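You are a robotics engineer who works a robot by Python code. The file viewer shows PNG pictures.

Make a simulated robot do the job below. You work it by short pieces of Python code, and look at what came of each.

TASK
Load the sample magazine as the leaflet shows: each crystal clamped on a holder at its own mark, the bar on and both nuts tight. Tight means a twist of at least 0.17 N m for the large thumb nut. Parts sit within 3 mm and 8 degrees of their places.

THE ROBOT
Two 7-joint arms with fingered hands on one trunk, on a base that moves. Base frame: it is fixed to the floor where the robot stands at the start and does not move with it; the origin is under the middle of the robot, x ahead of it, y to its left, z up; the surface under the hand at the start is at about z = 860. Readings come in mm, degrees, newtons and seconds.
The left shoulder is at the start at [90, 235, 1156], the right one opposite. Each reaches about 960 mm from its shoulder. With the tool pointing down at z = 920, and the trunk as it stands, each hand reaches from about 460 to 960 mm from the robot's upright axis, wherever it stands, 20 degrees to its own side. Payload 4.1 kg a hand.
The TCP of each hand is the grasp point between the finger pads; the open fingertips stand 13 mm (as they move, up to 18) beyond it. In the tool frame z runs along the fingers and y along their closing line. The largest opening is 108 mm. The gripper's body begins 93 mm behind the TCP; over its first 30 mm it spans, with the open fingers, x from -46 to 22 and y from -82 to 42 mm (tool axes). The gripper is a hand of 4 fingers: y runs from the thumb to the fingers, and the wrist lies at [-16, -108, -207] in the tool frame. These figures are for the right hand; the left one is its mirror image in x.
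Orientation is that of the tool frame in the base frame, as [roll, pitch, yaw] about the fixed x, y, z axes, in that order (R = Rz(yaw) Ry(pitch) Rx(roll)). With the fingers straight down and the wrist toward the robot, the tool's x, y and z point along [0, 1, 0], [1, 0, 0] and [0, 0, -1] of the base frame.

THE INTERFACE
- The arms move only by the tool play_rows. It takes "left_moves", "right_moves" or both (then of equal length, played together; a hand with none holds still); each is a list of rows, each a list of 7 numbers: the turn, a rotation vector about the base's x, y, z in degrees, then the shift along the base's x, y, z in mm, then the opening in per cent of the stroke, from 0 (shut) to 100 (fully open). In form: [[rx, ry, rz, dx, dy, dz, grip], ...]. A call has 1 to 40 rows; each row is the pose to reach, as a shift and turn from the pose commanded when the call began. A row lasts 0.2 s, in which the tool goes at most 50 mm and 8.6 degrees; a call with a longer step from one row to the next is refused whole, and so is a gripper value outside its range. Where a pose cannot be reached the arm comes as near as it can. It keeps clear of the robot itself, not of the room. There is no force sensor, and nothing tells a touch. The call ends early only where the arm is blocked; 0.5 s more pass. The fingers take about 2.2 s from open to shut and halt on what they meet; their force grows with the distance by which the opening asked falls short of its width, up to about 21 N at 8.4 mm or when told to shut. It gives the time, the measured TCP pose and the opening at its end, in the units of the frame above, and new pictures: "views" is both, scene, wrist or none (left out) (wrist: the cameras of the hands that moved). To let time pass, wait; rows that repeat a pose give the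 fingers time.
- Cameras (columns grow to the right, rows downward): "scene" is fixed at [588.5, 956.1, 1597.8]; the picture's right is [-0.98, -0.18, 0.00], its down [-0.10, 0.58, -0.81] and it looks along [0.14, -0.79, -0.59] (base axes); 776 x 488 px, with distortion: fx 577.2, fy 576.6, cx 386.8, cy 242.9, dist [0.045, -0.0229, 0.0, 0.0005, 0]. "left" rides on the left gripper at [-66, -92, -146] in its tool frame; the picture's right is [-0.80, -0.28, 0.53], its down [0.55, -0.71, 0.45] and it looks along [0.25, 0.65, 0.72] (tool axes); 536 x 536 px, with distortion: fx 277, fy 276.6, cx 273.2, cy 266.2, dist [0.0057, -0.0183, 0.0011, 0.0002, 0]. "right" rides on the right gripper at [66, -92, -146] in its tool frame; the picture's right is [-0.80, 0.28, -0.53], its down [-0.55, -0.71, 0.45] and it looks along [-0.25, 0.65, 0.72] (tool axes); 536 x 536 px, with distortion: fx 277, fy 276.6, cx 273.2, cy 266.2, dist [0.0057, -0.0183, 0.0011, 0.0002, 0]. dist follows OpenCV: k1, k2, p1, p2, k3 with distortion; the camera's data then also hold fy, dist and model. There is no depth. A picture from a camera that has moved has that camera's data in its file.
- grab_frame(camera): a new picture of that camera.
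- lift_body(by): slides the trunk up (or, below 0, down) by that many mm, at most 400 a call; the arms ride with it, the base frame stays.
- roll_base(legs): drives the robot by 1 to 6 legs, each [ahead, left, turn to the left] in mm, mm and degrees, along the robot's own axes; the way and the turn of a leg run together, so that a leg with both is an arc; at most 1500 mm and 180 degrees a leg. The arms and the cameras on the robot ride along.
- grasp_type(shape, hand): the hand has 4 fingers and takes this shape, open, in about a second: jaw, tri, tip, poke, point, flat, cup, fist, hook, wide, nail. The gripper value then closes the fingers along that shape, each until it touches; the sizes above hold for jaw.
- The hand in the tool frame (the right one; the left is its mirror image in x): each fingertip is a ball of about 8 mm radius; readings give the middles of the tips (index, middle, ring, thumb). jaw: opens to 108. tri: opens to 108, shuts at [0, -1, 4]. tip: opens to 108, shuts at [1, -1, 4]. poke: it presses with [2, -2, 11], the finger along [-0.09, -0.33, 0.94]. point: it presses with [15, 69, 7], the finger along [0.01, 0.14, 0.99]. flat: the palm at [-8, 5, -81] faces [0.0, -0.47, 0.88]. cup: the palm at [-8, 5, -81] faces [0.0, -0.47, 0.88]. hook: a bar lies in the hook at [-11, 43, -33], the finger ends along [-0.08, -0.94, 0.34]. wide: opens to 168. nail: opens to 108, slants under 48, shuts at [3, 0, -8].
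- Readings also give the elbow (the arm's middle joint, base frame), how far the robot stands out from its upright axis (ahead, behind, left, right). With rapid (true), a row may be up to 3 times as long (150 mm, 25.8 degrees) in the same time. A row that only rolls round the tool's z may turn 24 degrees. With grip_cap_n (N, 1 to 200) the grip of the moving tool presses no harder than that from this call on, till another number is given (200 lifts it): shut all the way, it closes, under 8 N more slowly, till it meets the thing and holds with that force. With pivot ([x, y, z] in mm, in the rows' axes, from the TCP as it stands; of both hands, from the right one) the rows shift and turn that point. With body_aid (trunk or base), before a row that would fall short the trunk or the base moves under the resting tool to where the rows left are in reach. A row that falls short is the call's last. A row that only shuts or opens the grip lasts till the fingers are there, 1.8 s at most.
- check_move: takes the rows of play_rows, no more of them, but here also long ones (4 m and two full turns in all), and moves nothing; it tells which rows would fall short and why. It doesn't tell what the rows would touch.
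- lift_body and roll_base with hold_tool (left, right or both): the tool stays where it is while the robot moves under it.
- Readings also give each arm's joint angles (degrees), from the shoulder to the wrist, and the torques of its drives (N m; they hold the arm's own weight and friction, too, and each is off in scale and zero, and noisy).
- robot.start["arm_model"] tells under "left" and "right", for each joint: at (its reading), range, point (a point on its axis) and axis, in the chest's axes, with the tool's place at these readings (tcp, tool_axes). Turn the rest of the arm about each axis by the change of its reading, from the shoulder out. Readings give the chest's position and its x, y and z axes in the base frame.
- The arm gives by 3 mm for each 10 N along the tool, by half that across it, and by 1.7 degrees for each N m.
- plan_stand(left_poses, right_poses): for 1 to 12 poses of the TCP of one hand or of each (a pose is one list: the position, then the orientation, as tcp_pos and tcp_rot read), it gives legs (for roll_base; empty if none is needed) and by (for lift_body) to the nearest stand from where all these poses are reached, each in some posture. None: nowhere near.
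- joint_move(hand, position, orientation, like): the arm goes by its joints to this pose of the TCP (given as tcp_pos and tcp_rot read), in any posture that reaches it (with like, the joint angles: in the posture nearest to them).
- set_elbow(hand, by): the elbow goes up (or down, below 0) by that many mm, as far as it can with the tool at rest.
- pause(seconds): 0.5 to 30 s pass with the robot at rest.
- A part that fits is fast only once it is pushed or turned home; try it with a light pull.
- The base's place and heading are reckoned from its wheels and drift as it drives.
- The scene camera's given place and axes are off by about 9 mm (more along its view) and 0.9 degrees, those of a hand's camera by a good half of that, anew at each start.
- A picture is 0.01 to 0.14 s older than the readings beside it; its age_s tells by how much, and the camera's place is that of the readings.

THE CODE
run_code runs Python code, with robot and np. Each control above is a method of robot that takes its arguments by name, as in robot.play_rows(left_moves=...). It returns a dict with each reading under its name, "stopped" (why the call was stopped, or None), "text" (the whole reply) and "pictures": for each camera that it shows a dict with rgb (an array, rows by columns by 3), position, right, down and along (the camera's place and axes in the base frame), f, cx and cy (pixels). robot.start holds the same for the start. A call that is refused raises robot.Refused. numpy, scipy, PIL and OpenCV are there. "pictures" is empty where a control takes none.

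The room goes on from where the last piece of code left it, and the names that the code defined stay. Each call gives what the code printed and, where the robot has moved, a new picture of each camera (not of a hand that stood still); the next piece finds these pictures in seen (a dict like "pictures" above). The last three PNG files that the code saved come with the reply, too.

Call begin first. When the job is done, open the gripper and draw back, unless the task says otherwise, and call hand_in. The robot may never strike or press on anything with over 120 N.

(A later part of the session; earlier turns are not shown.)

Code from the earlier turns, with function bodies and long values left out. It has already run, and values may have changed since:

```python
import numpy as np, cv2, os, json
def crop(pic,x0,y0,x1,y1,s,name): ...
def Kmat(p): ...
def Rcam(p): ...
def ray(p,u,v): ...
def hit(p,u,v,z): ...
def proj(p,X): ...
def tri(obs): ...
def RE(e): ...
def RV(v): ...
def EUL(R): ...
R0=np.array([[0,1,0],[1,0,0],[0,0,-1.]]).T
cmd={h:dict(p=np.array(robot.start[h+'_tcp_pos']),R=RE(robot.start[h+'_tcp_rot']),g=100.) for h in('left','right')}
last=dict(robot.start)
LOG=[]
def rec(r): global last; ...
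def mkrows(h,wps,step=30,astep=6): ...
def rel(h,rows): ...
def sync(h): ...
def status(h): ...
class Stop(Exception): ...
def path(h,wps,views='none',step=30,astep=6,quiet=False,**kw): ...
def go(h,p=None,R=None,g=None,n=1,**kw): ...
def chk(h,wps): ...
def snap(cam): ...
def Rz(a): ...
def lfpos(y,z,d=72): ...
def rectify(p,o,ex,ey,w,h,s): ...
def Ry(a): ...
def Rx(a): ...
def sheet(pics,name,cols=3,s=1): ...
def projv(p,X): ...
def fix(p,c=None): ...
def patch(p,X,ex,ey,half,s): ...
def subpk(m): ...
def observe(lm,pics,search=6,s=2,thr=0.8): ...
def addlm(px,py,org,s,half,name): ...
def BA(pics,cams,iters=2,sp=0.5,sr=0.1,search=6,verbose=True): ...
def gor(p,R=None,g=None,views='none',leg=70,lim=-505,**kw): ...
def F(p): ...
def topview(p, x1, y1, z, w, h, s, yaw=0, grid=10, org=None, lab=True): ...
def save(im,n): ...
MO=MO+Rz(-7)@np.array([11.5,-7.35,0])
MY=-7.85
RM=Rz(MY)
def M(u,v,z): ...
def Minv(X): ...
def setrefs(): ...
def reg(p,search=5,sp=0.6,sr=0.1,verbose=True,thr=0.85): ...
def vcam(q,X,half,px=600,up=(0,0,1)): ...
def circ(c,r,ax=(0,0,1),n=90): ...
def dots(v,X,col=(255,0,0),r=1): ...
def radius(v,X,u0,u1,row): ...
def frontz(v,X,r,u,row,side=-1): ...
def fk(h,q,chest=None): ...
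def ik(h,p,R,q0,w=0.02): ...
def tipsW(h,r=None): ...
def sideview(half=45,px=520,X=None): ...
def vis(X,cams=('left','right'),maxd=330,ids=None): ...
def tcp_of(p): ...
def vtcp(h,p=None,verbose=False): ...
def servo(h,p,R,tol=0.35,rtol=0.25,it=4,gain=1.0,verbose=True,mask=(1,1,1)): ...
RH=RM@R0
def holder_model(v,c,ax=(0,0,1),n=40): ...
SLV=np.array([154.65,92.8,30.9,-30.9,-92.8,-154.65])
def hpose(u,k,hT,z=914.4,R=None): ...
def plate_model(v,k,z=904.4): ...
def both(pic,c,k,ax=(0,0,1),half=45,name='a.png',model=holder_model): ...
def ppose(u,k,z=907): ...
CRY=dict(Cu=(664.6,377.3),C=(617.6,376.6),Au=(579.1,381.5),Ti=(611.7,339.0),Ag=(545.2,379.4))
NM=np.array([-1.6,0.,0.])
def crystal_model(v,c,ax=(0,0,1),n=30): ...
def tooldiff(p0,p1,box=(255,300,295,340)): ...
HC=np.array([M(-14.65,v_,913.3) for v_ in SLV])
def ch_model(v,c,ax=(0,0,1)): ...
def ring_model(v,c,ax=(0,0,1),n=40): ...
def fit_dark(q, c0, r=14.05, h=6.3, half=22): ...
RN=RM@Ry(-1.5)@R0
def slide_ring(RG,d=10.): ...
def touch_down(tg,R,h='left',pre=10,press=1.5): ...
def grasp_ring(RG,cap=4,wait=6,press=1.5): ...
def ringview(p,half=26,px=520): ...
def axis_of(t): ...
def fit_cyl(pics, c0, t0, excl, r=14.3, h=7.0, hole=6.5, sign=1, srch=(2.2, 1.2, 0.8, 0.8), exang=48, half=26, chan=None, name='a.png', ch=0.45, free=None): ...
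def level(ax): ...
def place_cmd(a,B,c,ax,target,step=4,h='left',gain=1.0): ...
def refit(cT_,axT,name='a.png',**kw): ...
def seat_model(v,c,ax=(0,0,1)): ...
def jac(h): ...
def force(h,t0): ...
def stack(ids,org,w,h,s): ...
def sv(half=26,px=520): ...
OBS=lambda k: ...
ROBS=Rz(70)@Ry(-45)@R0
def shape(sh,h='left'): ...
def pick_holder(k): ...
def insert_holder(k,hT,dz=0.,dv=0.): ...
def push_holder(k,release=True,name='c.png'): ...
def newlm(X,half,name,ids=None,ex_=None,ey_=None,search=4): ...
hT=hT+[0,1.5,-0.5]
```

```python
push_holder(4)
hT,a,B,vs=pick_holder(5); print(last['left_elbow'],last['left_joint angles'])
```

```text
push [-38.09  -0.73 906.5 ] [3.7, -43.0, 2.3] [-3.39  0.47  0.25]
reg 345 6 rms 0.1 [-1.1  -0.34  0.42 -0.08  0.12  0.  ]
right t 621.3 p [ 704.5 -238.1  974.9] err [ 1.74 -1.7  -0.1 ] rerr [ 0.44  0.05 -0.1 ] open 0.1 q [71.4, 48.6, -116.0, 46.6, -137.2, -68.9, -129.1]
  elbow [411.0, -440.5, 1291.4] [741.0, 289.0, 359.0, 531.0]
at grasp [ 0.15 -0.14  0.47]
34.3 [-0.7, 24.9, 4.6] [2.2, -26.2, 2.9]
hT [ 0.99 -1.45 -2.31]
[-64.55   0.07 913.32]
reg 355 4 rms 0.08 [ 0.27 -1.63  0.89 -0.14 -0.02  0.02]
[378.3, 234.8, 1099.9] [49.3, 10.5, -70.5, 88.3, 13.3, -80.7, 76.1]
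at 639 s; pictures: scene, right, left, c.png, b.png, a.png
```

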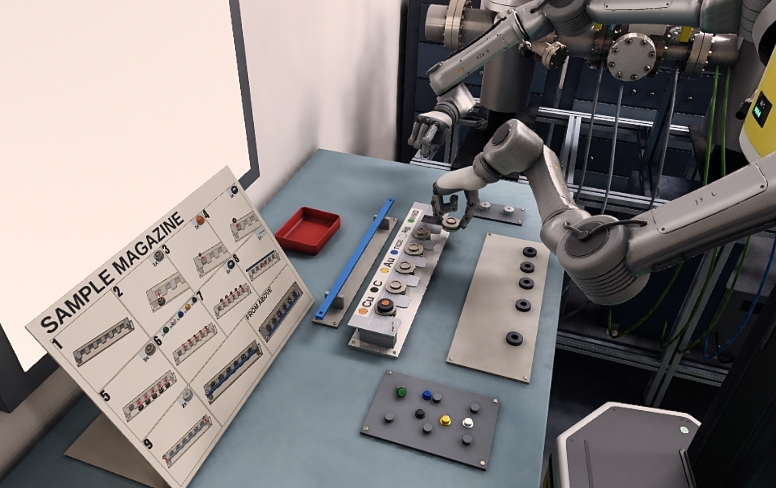

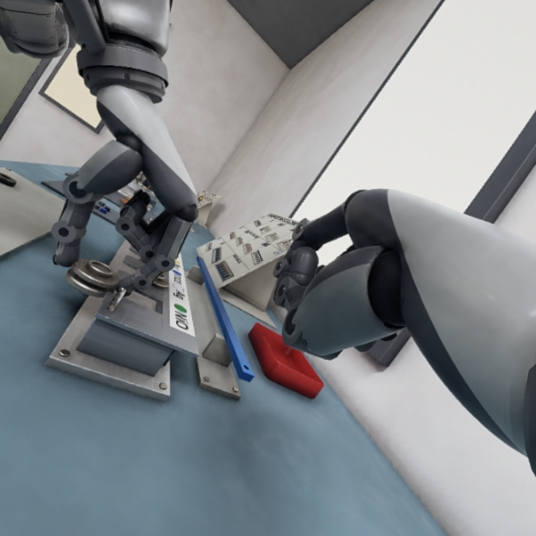

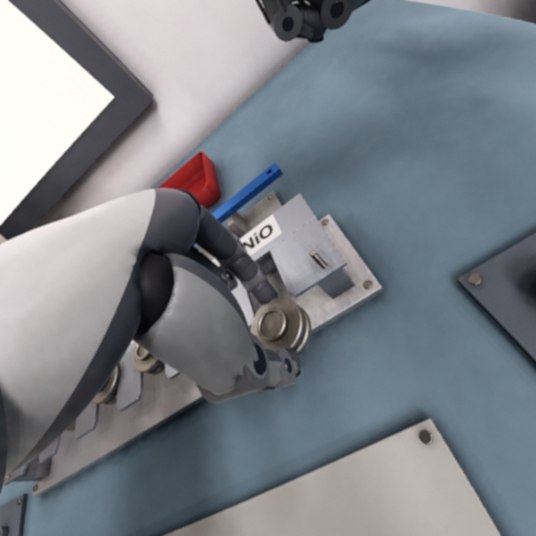

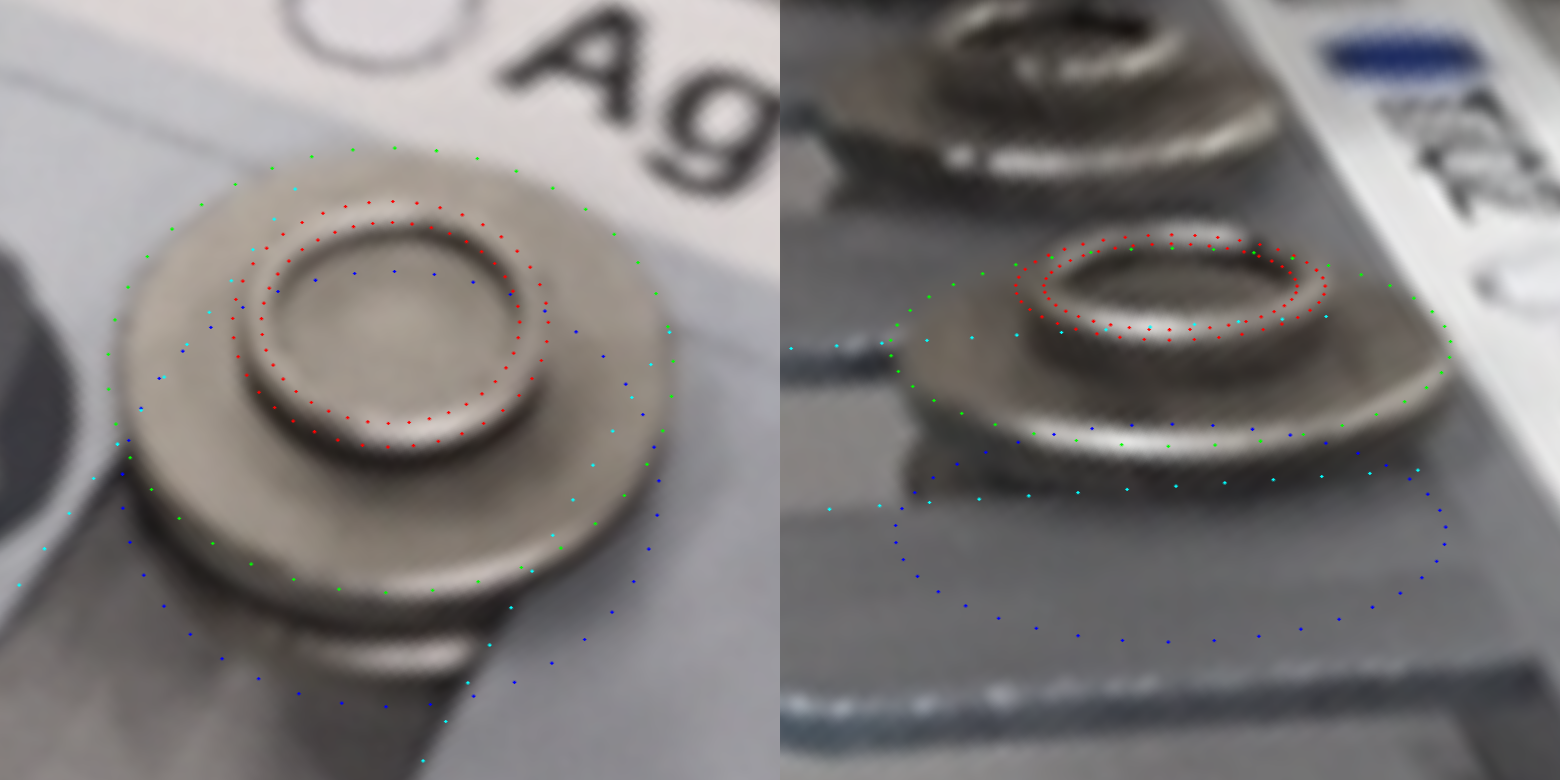

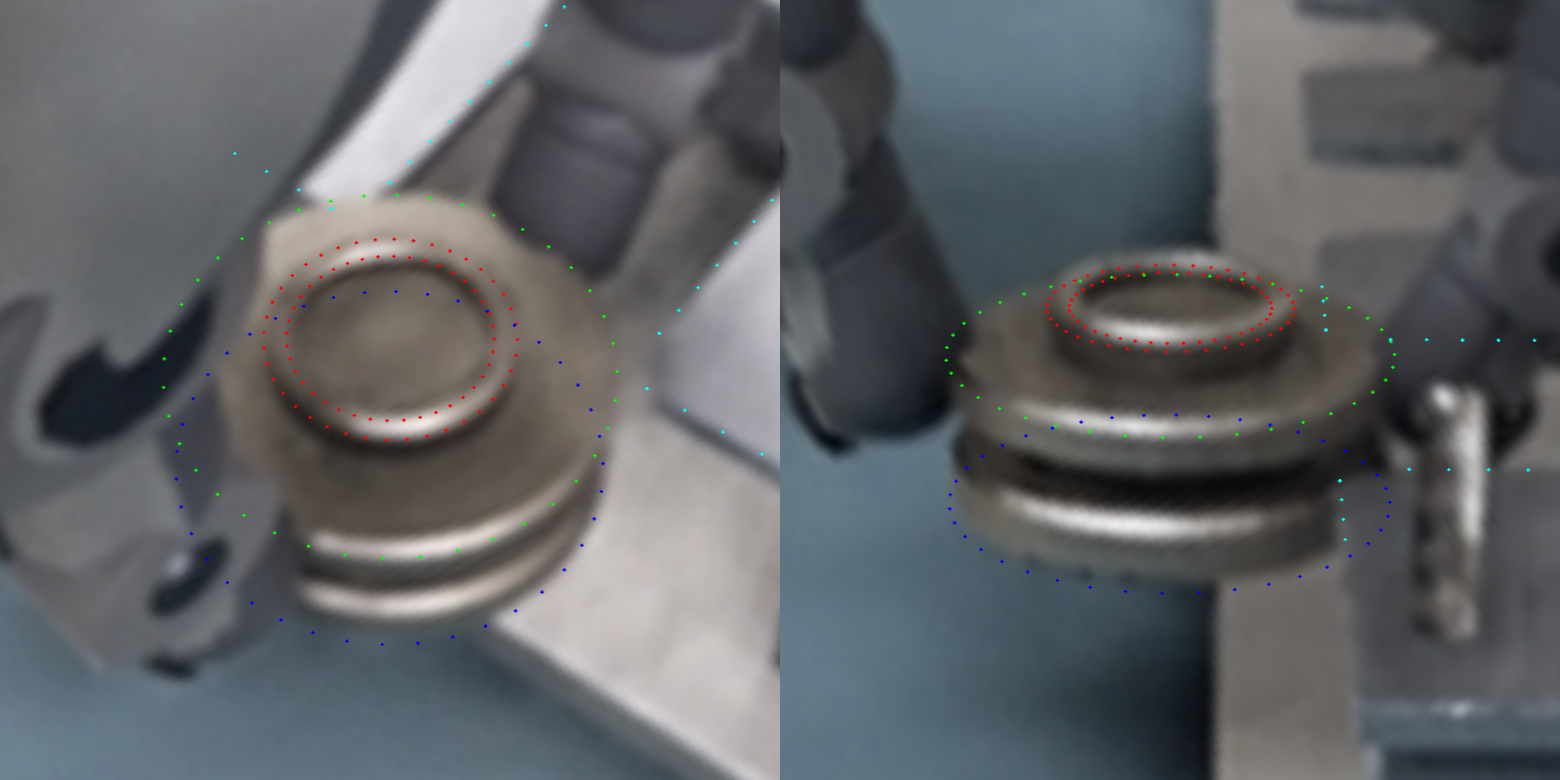

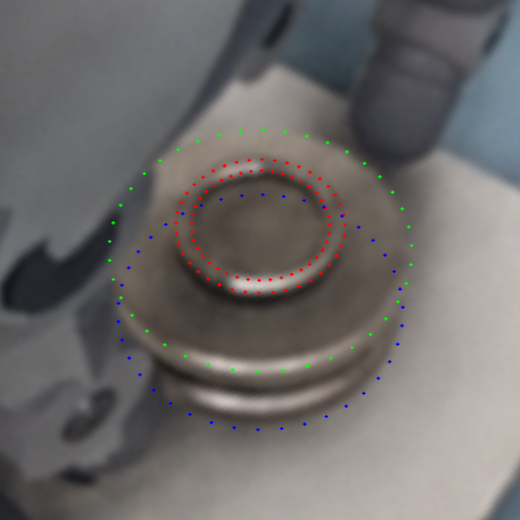

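```python
hT=hT+[0,0.1,-0.7]
insert_holder(5,hT,dz=0.0,dv=-0.15)
```

```text
-59 [-59.     0.64 913.78] [-0.6, 23.5, 4.3] [2.2, -26.2, 2.9] [-1.33  0.27  0.92]
-54 [-54.78  -0.13 913.53] [-0.6, 23.5, 4.3] [2.2, -26.2, 2.9] [-1.6   0.44  1.68]
-48 [-47.71  -0.29 914.05] [-0.6, 23.5, 4.3] [2.2, -26.2, 2.9] [-0.29 -0.18 -0.05]
-41 [-41.47  -0.01 914.01] [-0.6, 23.5, 4.3] [2.2, -26.2, 2.9] [-1.3  -0.02  1.65]
reg 361 4 rms 0.09 [ 0.23 -1.67  0.76 -0.14 -0.01  0.02]
at 645 s; pictures: scene, left, a.png
```

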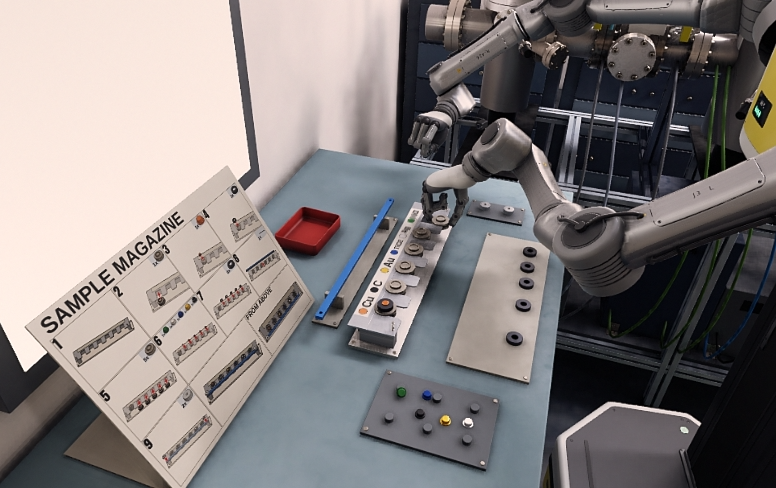

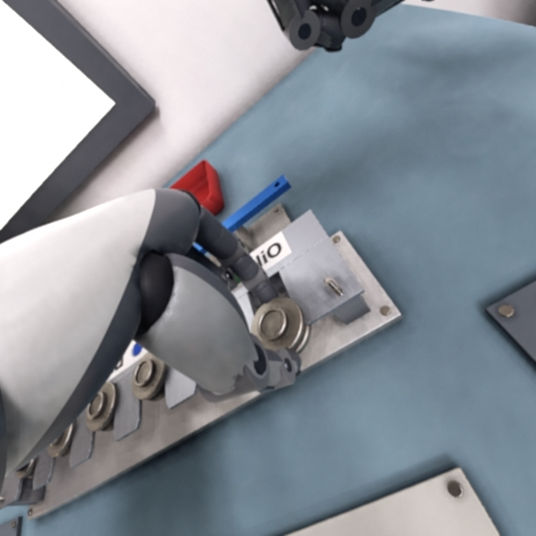

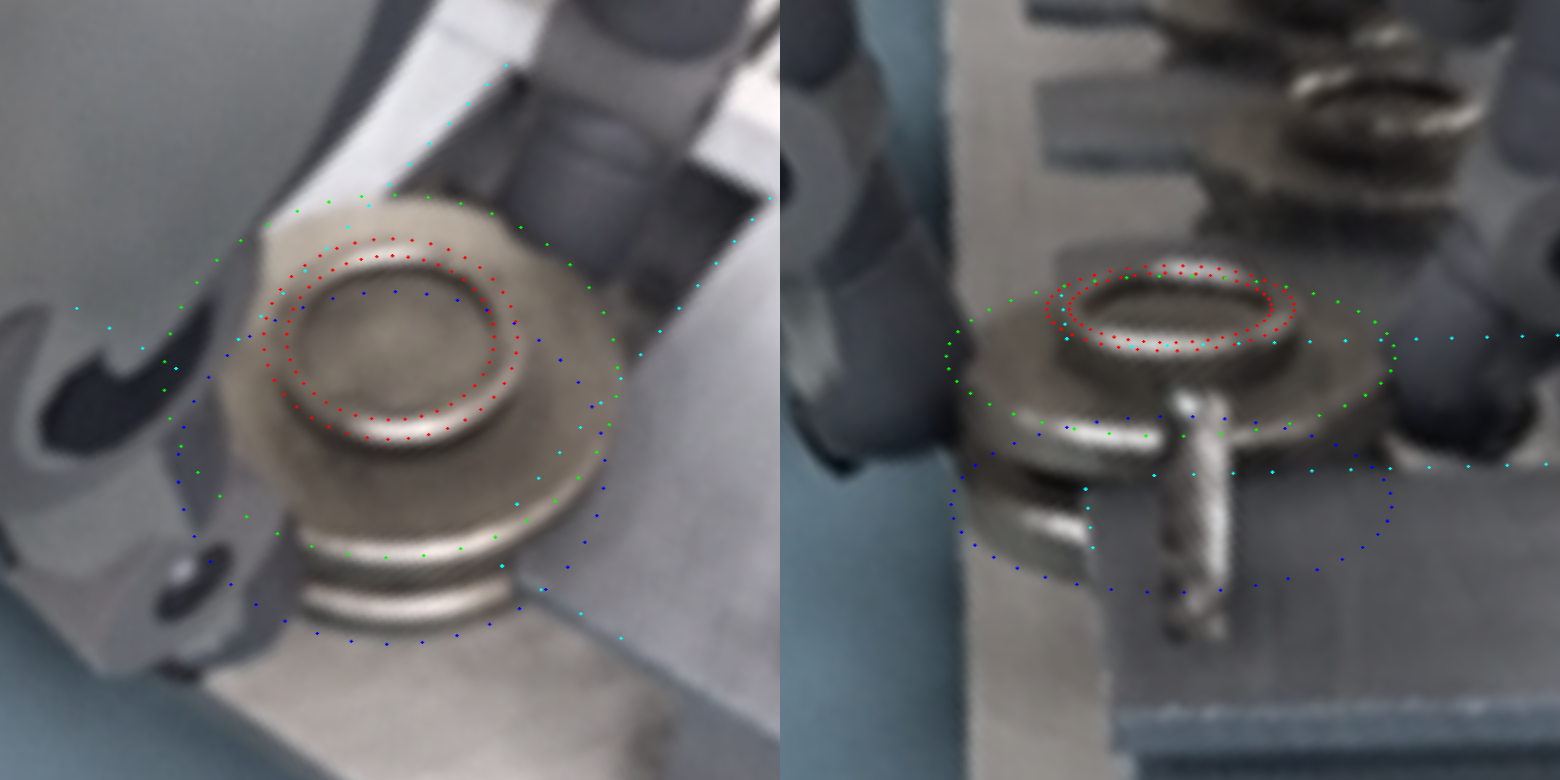

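```python
push_holder(5)
def fit_holder(q,c0):
    # radial edge fit of rim and flange in a top view
    s=10.; half=24; c=np.array(c0,float)
    def score(xy):
        tot=0
        for r0,r1,dz,w in((7.6,9.6,0,1),(19,21,-4.6,1)):
            P=[circ([xy[0],xy[1],c[2]+dz],r_,n=90) for r_ in(r0,r1)]
        return tot
    return None
REFH=F(LOG[300])
def holder_shift(q,k,ref=None,kref=2):
    # match the boss against holder 3 seen from the same relative place
    ref=REFH if ref is None else ref
    A=patch(ref,HC[kref],-RM[:,1],-RM[:,0],13,6)[0]; Bq=patch(q,HC[k],-RM[:,1],-RM[:,0],16,6)[0]
    f=lambda I:(lambda g:g-cv2.GaussianBlur(g,(0,0),12))(cv2.GaussianBlur(I.astype(np.float32).mean(2),(0,0),2))
    pk=subpk(cv2.matchTemplate(f(Bq),f(A),cv2.TM_CCOEFF_NORMED)); return np.array([-pk[1],-pk[0]])/6,pk[2]
ids=[p['id']-1 for p in LOG if p['cam']=='right' and p['id'] in(279,301,323,345,len(LOG)-1)]; print(ids)
for k,i in zip(range(1,6),ids): print(k,holder_shift(F(LOG[i]),k))
sheet([topview(F(LOG[i]),0.35-0.0,SLV[k]+15,913.4,30,30,17,MY,grid=5,org=MO) for k,i in zip(range(1,6),ids)],'a.png')
STUB=[(663.8,394.2),(655.6,334.2),(604.3,402.5),(596.3,342.9),(544.6,410.7),(536.6,351)]
CRY['Ni']=(653,345.5)
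def clear(name,yaw,gone):
    c=np.array(CRY[name]); d=Rz(yaw)[:2,0]; ob=[(np.array(s),7) for s in STUB]+[(np.array(v),8) for n_,v in CRY.items() if n_ not in gone and n_!=name]
    m=[]
    for a0,a1,w in((14,20,8),(-20,-14,8.5),(20,38,9),(-45,-20,10)):
        m.append(min(np.linalg.norm(o_-c-d*np.clip((o_-c)@d,a0,a1))-r_-w for o_,r_ in ob))
    return min(m[:2]),min(m[2:])
gone=['Cu']
for n_ in('C','Au','Ti','Ag','Ni'):
    print(n_,[(y,*np.round(clear(n_,y,gone),1).tolist()) for y in range(-100,61,10)]); gone.append(n_)
```

```text
push [-38.75  -0.23 906.99] [3.7, -41.4, 2.7] [-2.55  0.28  0.43]
reg 368 4 rms 0.09 [ 0.25 -1.64  0.86 -0.14 -0.02  0.02]
[278, 300, 322, 344, 367]
1 (array([-0.15,  0.15]), np.float32(0.96338564))
2 (array([-0.02, -0.01]), np.float32(0.9859713))
3 (array([ 0.15, -0.65]), np.float32(0.9718046))
4 (array([ 0.21, -0.11]), np.float32(0.96243465))
5 (array([-0.06, -0.15]), np.float32(0.9633989))
C [(-100, 2.1, -16.3), (-90, -1.0, -11.1), (-80, -3.9, -8.4), (-70, -5.9, -13.4), (-60, -6.3, -15.6), (-50, -4.9, -10.5), (-40, -2.3, -7.8), (-30, 0.9, -4.6), (-20, 3.3, -9.4), (-10, 2.4, -16.1), (0, 2.6, -13.1), (10, 4.1, -6.5), (20, 6.4, -4.5), (30, 8.5, -2.6), (40, 6.2, -4.9), (50, 4.7, -11.7), (60, 4.2, -15.4)]
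Au [(-100, 6.3, 4.2), (-90, 9.7, 1.2), (-80, 8.4, -5.3), (-70, 7.4, -10.9), (-60, 7.5, -10.0), (-50, 8.7, -9.3), (-40, 7.4, -16.7), (-30, 4.0, -9.0), (-20, 1.1, -4.4), (-10, -1.2, -10.0), (0, -2.4, -15.9), (10, -2.2, -14.2), (20, -0.7, -8.4), (30, -1.5, -10.4), (40, -2.2, -15.9), (50, -1.4, -10.2), (60, 0.6, -4.7)]
Ti [(-100, 4.9, 7.5), (-90, 2.9, 2.9), (-80, 0.8, 2.2), (-70, -1.4, 0.2), (-60, -3.7, -2.5), (-50, -6.1, -5.3), (-40, -8.6, -8.0), (-30, -11.2, -10.6), (-20, -13.9, -12.5), (-10, -14.3, -12.7), (0, -11.6, -11.0), (10, -9.0, -13.1), (20, -6.5, -8.4), (30, -4.1, -3.0), (40, -1.8, -0.2), (50, 0.5, 2.4), (60, 2.6, 4.9)]
Ag [(-100, -4.9, -12.5), (-90, -4.2, -16.4), (-80, -3.5, -12.2), (-70, -1.5, -6.9), (-60, 1.3, -1.9), (-50, 4.6, 2.7), (-40, 8.1, 6.6), (-30, 11.3, 9.2), (-20, 13.8, 12.1), (-10, 15.8, 16.7), (0, 13.4, 13.6), (10, 11.0, 10.3), (20, 8.2, 6.8), (30, 4.9, 3.3), (40, 1.4, -0.8), (50, -1.7, -5.3), (60, -4.3, -10.2)]
Ni [(-100, -9.4, -11.7), (-90, -11.3, -6.9), (-80, -12.5, -7.6), (-70, -12.1, -7.4), (-60, -10.5, -6.5), (-50, -8.6, -5.0), (-40, -6.6, -3.2), (-30, -4.5, -1.2), (-20, -2.6, 0.8), (-10, -0.7, -0.8), (0, 1.1, -5.0), (10, 2.7, -3.6), (20, 1.5, 2.3), (30, -0.2, 3.0), (40, -2.0, 1.0), (50, -3.9, -1.0), (60, -5.9, -3.0)]
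at 658 s; pictures: scene, left, c.png, a.png
```

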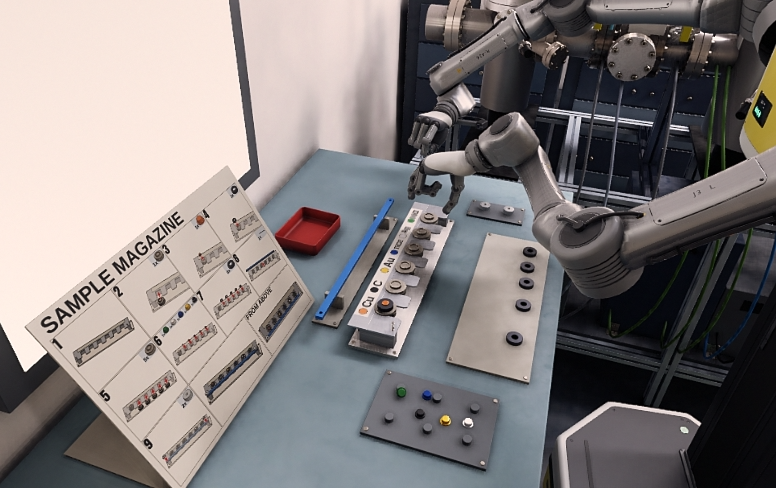

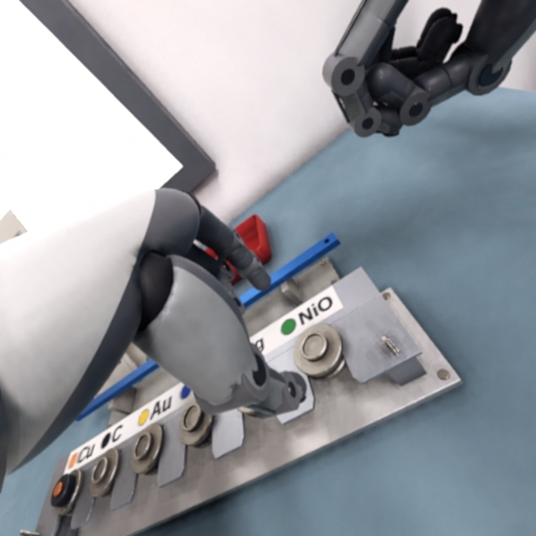

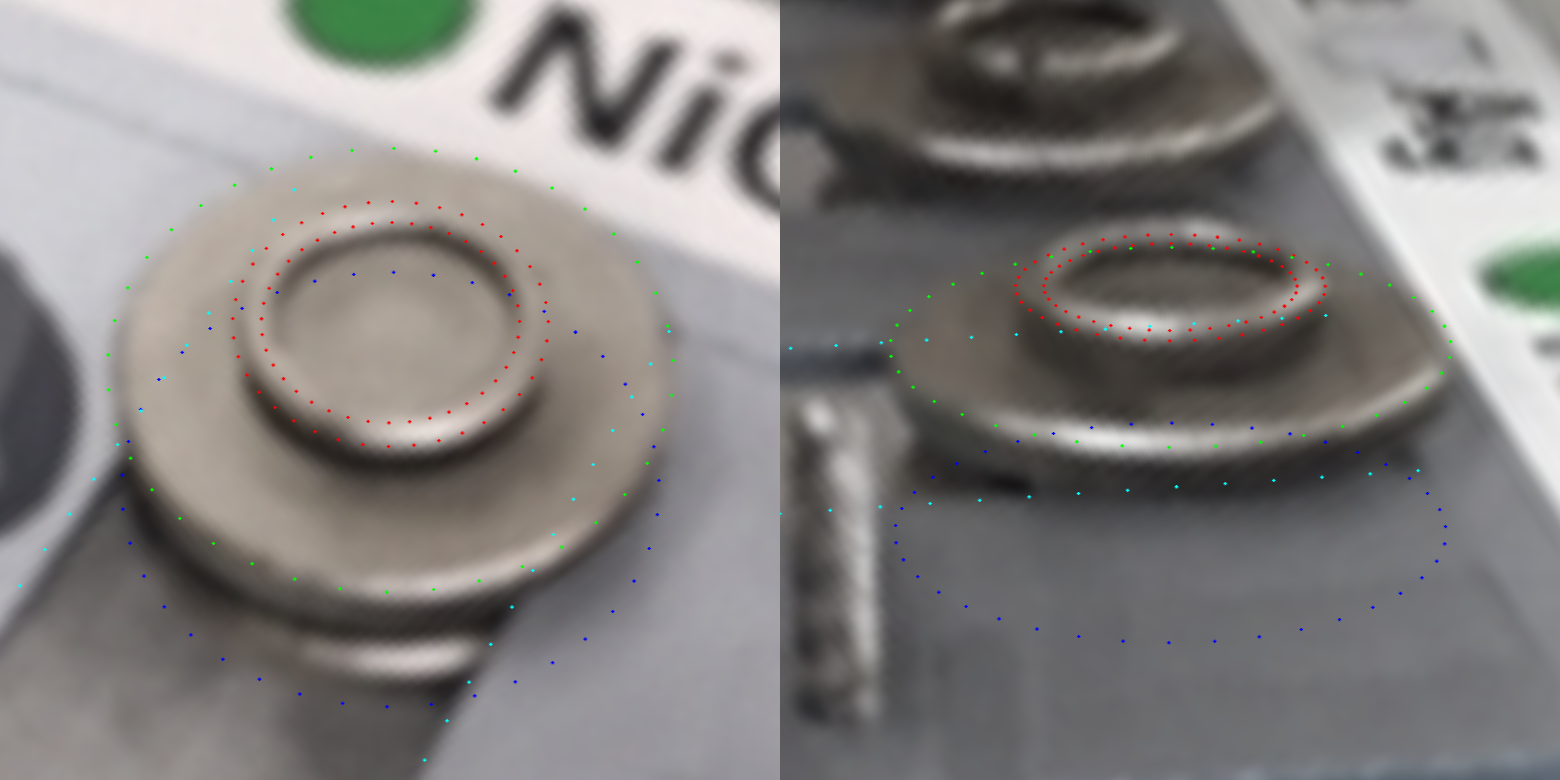

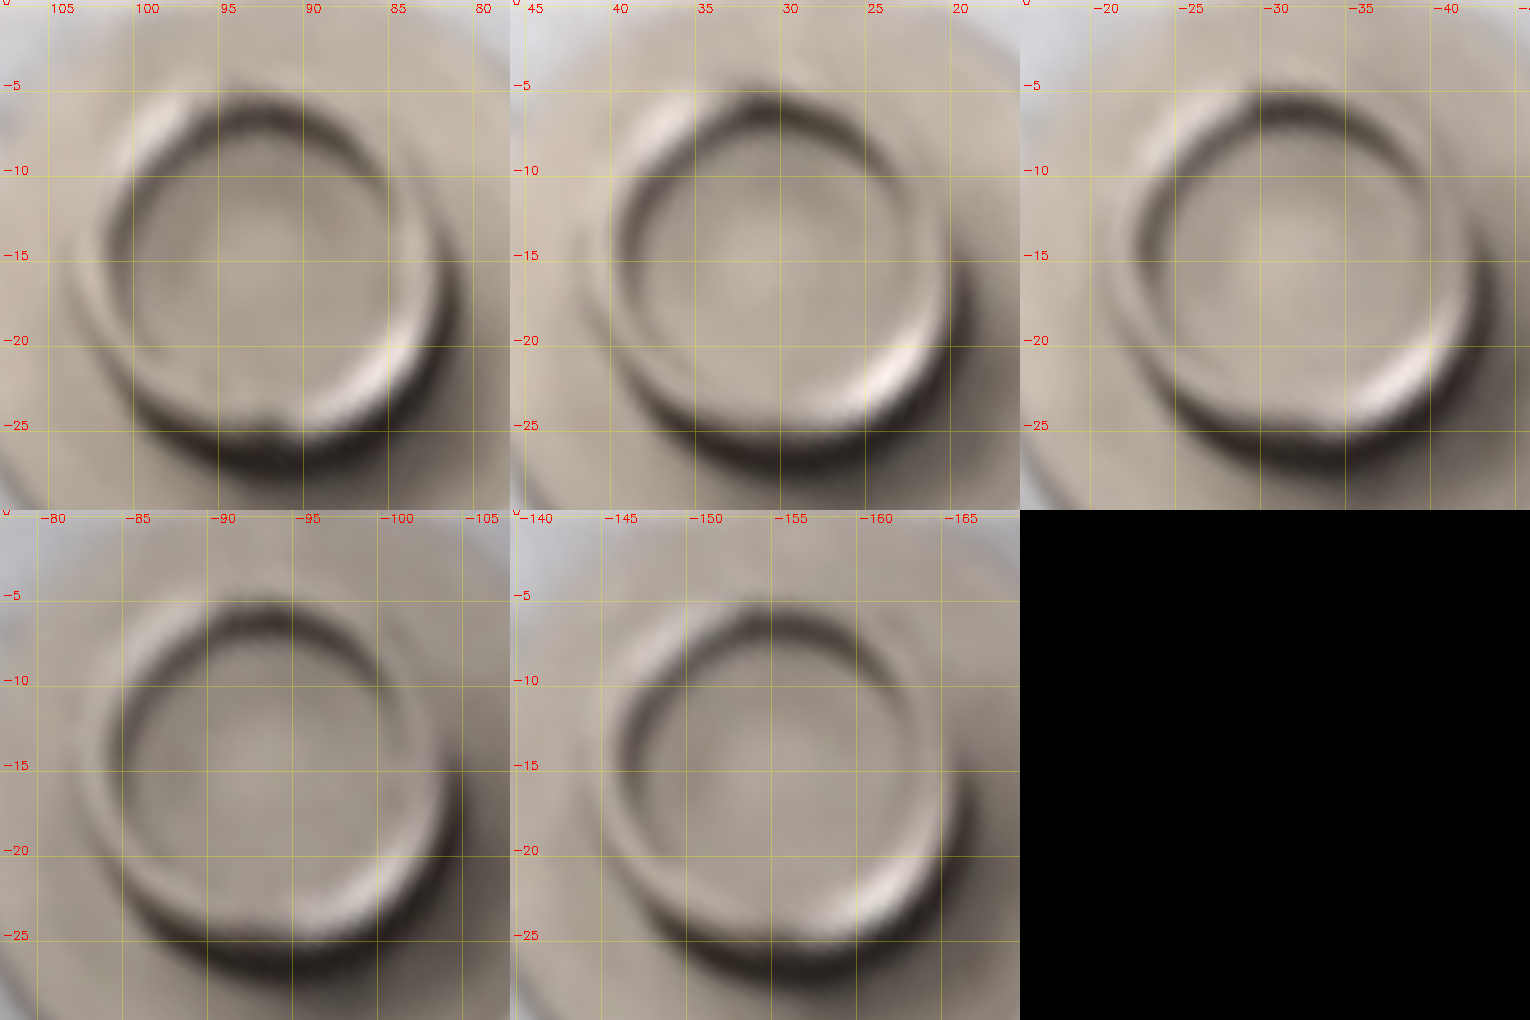

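```python
import inspect
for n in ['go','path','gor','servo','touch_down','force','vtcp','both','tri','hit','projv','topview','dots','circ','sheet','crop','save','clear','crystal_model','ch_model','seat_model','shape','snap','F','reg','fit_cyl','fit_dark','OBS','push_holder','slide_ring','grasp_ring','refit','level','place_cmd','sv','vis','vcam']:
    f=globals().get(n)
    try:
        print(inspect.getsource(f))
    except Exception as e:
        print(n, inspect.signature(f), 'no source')
status()
```

```text
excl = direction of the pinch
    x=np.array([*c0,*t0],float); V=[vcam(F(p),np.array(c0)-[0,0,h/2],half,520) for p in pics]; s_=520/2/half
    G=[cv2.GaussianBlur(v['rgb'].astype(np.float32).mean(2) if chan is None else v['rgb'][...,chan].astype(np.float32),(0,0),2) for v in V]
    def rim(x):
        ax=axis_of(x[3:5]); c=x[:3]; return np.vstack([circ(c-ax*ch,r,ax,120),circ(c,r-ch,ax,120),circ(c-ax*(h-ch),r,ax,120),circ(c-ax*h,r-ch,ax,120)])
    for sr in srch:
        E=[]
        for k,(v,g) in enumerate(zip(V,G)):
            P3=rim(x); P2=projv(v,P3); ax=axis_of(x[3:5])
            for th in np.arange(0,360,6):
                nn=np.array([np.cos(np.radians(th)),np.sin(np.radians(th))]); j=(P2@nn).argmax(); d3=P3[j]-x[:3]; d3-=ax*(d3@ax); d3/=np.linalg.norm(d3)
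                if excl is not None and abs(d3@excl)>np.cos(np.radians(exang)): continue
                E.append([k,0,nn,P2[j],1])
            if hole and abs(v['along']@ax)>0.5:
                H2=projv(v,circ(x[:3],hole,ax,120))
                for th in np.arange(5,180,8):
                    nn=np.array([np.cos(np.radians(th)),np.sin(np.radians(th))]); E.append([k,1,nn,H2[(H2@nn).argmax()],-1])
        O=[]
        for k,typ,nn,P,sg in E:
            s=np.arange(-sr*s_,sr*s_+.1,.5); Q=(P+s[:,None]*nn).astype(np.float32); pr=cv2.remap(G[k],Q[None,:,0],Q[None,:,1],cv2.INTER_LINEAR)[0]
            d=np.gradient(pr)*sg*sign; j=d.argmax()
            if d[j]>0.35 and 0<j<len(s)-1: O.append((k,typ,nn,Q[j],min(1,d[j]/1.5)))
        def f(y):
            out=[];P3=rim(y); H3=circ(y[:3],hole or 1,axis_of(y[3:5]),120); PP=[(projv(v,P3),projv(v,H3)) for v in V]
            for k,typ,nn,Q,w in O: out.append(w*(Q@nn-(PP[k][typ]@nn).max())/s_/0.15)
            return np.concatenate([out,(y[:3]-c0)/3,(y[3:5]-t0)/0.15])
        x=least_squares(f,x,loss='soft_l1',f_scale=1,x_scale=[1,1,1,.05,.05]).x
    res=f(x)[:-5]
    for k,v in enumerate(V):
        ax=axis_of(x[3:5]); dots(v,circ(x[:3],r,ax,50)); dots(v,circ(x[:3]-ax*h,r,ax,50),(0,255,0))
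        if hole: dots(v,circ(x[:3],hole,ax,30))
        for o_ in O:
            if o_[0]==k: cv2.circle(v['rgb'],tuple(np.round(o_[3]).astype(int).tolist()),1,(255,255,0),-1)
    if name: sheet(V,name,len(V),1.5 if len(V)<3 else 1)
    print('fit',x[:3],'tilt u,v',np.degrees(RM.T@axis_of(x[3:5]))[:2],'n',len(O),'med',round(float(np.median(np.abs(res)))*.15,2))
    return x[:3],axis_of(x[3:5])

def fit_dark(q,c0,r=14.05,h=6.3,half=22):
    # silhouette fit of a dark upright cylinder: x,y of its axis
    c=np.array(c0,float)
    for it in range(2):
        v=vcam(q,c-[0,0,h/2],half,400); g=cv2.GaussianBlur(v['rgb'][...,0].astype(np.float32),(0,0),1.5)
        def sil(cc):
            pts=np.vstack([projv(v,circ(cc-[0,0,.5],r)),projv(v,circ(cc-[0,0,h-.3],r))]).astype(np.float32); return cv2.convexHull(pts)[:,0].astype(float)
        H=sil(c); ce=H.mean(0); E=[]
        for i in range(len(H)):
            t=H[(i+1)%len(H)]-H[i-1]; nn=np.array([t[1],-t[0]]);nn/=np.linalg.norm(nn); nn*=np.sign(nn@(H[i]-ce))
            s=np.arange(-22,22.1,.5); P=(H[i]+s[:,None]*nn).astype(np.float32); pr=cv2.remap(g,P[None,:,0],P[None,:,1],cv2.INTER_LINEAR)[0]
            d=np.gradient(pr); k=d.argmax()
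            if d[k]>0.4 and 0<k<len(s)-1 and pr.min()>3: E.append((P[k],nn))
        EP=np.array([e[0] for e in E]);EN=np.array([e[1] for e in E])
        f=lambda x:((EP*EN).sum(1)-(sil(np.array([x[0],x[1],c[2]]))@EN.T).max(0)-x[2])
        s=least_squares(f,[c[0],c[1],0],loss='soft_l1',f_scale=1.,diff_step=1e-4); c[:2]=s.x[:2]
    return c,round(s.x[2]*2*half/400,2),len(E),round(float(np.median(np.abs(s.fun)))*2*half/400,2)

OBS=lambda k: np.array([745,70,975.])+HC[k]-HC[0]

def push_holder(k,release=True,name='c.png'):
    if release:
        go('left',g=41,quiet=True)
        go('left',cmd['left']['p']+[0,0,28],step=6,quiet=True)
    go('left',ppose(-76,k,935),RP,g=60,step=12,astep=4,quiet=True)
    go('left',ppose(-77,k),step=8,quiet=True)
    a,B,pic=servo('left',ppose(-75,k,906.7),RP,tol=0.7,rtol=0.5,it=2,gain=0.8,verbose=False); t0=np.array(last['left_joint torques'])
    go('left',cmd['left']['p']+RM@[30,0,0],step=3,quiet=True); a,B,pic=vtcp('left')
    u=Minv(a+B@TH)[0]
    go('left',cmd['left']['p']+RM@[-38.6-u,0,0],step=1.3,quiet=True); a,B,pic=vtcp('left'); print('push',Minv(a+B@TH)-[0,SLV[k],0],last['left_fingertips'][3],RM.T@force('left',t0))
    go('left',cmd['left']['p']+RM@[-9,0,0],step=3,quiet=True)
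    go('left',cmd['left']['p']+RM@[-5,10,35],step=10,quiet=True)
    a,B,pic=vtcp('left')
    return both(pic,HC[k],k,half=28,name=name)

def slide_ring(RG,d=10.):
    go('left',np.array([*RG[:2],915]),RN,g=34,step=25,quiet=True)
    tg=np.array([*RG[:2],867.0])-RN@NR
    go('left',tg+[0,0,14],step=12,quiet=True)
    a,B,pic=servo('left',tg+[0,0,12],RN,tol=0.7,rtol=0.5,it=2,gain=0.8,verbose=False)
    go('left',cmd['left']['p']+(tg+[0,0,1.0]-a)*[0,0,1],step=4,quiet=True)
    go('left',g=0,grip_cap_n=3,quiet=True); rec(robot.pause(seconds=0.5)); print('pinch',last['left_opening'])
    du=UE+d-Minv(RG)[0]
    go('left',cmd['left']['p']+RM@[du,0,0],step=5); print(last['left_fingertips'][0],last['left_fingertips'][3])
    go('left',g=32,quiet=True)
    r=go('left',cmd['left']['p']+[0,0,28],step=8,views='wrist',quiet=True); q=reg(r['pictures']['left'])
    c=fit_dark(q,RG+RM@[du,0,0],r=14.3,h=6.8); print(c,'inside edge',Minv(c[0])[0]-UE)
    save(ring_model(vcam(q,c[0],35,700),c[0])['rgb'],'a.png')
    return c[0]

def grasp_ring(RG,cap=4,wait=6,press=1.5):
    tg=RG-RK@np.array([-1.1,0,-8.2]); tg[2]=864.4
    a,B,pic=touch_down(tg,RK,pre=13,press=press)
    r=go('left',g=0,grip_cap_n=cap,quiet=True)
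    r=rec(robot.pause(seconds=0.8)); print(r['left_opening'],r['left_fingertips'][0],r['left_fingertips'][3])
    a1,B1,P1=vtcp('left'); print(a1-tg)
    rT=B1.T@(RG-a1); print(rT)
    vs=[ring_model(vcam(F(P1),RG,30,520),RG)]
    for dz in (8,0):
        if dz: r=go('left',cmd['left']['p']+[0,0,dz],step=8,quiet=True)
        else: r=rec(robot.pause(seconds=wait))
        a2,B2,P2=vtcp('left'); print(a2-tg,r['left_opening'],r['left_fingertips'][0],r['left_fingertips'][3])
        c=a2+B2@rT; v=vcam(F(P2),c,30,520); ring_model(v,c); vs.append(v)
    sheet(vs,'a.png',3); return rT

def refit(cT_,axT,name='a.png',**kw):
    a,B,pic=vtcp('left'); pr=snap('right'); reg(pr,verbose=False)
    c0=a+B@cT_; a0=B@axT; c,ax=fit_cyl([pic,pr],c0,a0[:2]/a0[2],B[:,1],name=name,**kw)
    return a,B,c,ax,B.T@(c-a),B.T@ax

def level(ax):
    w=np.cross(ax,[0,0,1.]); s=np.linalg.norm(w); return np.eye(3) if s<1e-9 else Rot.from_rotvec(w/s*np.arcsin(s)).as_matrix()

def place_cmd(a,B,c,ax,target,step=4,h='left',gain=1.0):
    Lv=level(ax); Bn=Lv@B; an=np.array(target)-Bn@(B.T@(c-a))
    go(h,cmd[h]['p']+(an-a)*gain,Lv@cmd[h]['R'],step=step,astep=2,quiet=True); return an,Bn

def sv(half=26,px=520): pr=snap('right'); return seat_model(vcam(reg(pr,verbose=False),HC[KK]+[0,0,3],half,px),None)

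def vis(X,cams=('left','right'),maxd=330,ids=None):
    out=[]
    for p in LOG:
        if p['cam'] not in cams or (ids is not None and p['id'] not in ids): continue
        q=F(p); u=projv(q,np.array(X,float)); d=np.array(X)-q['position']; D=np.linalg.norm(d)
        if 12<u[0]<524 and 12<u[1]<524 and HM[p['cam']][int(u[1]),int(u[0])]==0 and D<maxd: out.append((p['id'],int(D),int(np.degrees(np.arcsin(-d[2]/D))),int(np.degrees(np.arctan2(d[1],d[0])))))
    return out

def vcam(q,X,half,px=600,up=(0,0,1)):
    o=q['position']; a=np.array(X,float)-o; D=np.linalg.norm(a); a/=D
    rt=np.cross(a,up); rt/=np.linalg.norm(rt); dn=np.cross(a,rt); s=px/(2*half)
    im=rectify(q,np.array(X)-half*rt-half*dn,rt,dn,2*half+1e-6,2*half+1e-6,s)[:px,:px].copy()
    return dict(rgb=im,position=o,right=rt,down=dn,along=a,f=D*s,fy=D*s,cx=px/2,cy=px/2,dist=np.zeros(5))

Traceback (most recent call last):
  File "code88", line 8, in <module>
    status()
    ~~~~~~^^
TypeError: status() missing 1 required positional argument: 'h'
at 658 s; pictures: none, as the robot has not moved
```

```python
go('left',cmd['left']['p']+[-20,20,30],step=20,quiet=True)
shape('nail')
go('left',[560,300,990],R0,g=21,step=35)
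gor(OBS(4),ROBS,step=20)
r=go('left',[580,370,960],R0,g=21,step=25,views='both')
q=reg(r['pictures']['left'],verbose=True)
im=topview(q,700,440,871,140,200,6)
save(im,'a.png')
print(R0,RH,RN)
```

```text
left t 663.5 p [558.5 298.8 989.9] err [-1.5 -1.2 -0.1] rerr [0.1 0.1 0. ] open 20.6 q [27.9, 67.4, -52.1, 128.7, 25.5, -68.9, 71.2]
right t 665.3 p [ 711.5 -175.1  974.6] err [ 0.3   0.03 -0.4 ] rerr [ 0.26  0.12 -0.1 ] open 0.1 q [73.0, 45.3, -114.6, 50.0, -135.9, -62.4, -130.8]
  elbow [425.3, -415.2, 1294.3] [750.0, 289.0, 645.0, 497.0]
left t 667.3 p [578.6 369.3 961.1] err [-1.4 -0.7  1.1] rerr [0.1 0.1 0. ] open 21.3 q [24.7, 72.2, -51.2, 119.7, 28.0, -55.5, 66.3]
reg 370 37 rms 0.09 [-0.71  0.75 -0.38 -0.01 -0.03  0.01]
[[ 0.  1.  0.]
 [ 1.  0.  0.]
 [ 0.  0. -1.]] [[ 0.14  0.99  0.  ]
 [ 0.99 -0.14  0.  ]
 [ 0.    0.   -1.  ]] [[ 0.14  0.99  0.03]
 [ 0.99 -0.14 -0.  ]
 [ 0.    0.03 -1.  ]]
at 667 s; pictures: scene, right, left, a.png
```

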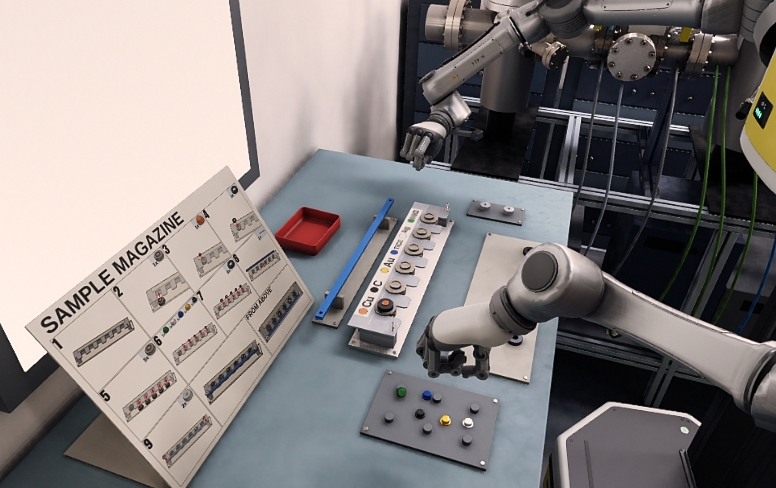

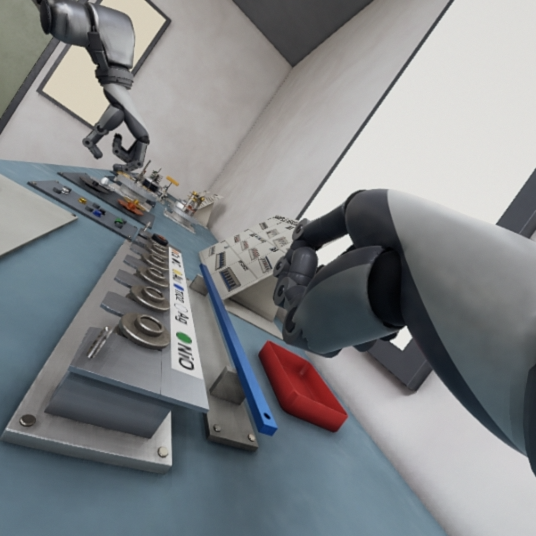

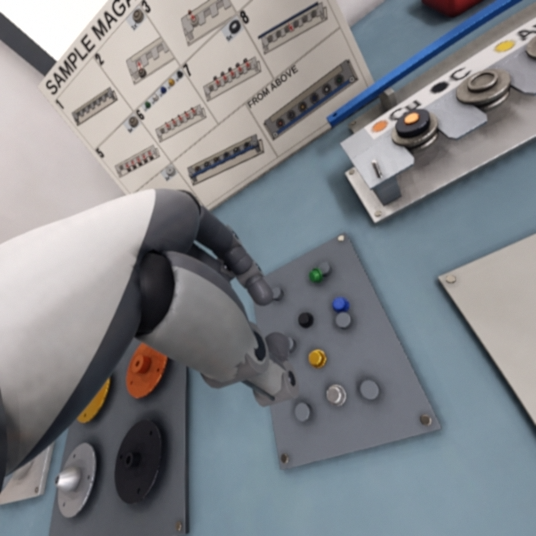

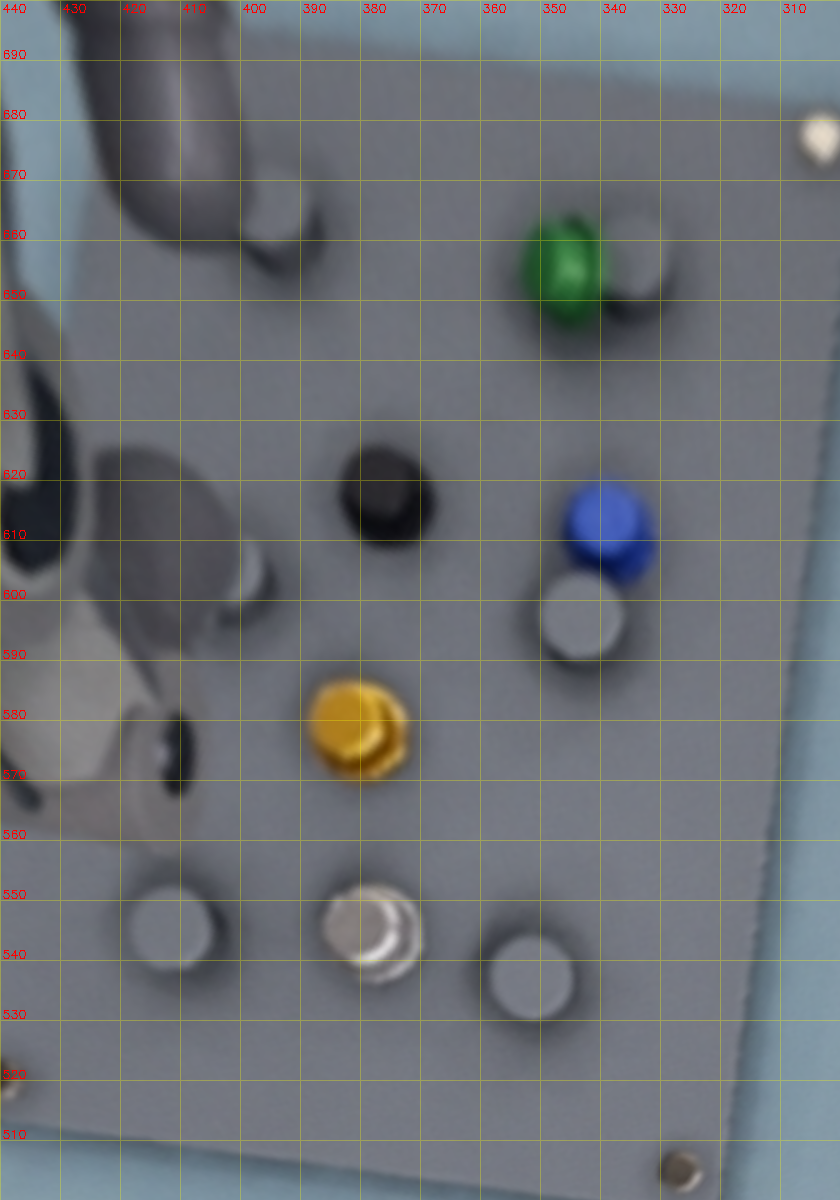

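```python
for k,(du,dv) in {1:(-0.15,0.15),2:(0,0),3:(0.15,-0.65),4:(0.21,-0.11),5:(-0.06,-0.15)}.items():
    HC[k]=M(-14.65+du+0.1,SLV[k]+dv-0.2,913.3)
def hover_cr(name,yaw,h=14):
    R=Rz(yaw)@R0; c=np.array([*CRY[name],873.5]); tg=np.array([*CRY[name],867.3])-R@NM
    go('left',tg+[0,0,45],R,g=21,step=20,quiet=True)
    go('left',tg+[0,0,h+2],R,step=10,quiet=True)
    a,B,pic=servo('left',tg+[0,0,h],R,tol=0.55,rtol=0.5,it=3,gain=0.8)
    v=vcam(F(pic),c-[0,0,3],30,700); crystal_model(v,c); save(v['rgb'],'a.png')
    return tg,R,pic
print([ (y,np.round(clear('Ag',y,['Cu']),1)) for y in range(-40,30,10)])
tg,R,pic=hover_cr('Ag',-10)
```

```text
[(-40, array([7.9, 6.4])), (-30, array([4.5, 1.8])), (-20, array([ 1.6, -3.4])), (-10, array([-0.7, -9. ])), (0, array([ -1.9, -14.9])), (10, array([ -1.7, -13.2])), (20, array([-0.2, -7.4]))]
  servo 0 err [ 1.74  0.01 -1.81] [-0.18 -0.    0.05]
  servo 1 err [ 0.32  0.85 -0.36] [-0.17  0.03  0.01]
  servo 2 err [ 0.49 -0.57 -0.68] [-0.17  0.01  0.05]
  servo 3 err [0.22 0.07 0.68] [-0.17  0.03  0.04]
at 671 s; pictures: scene, left, a.png
```

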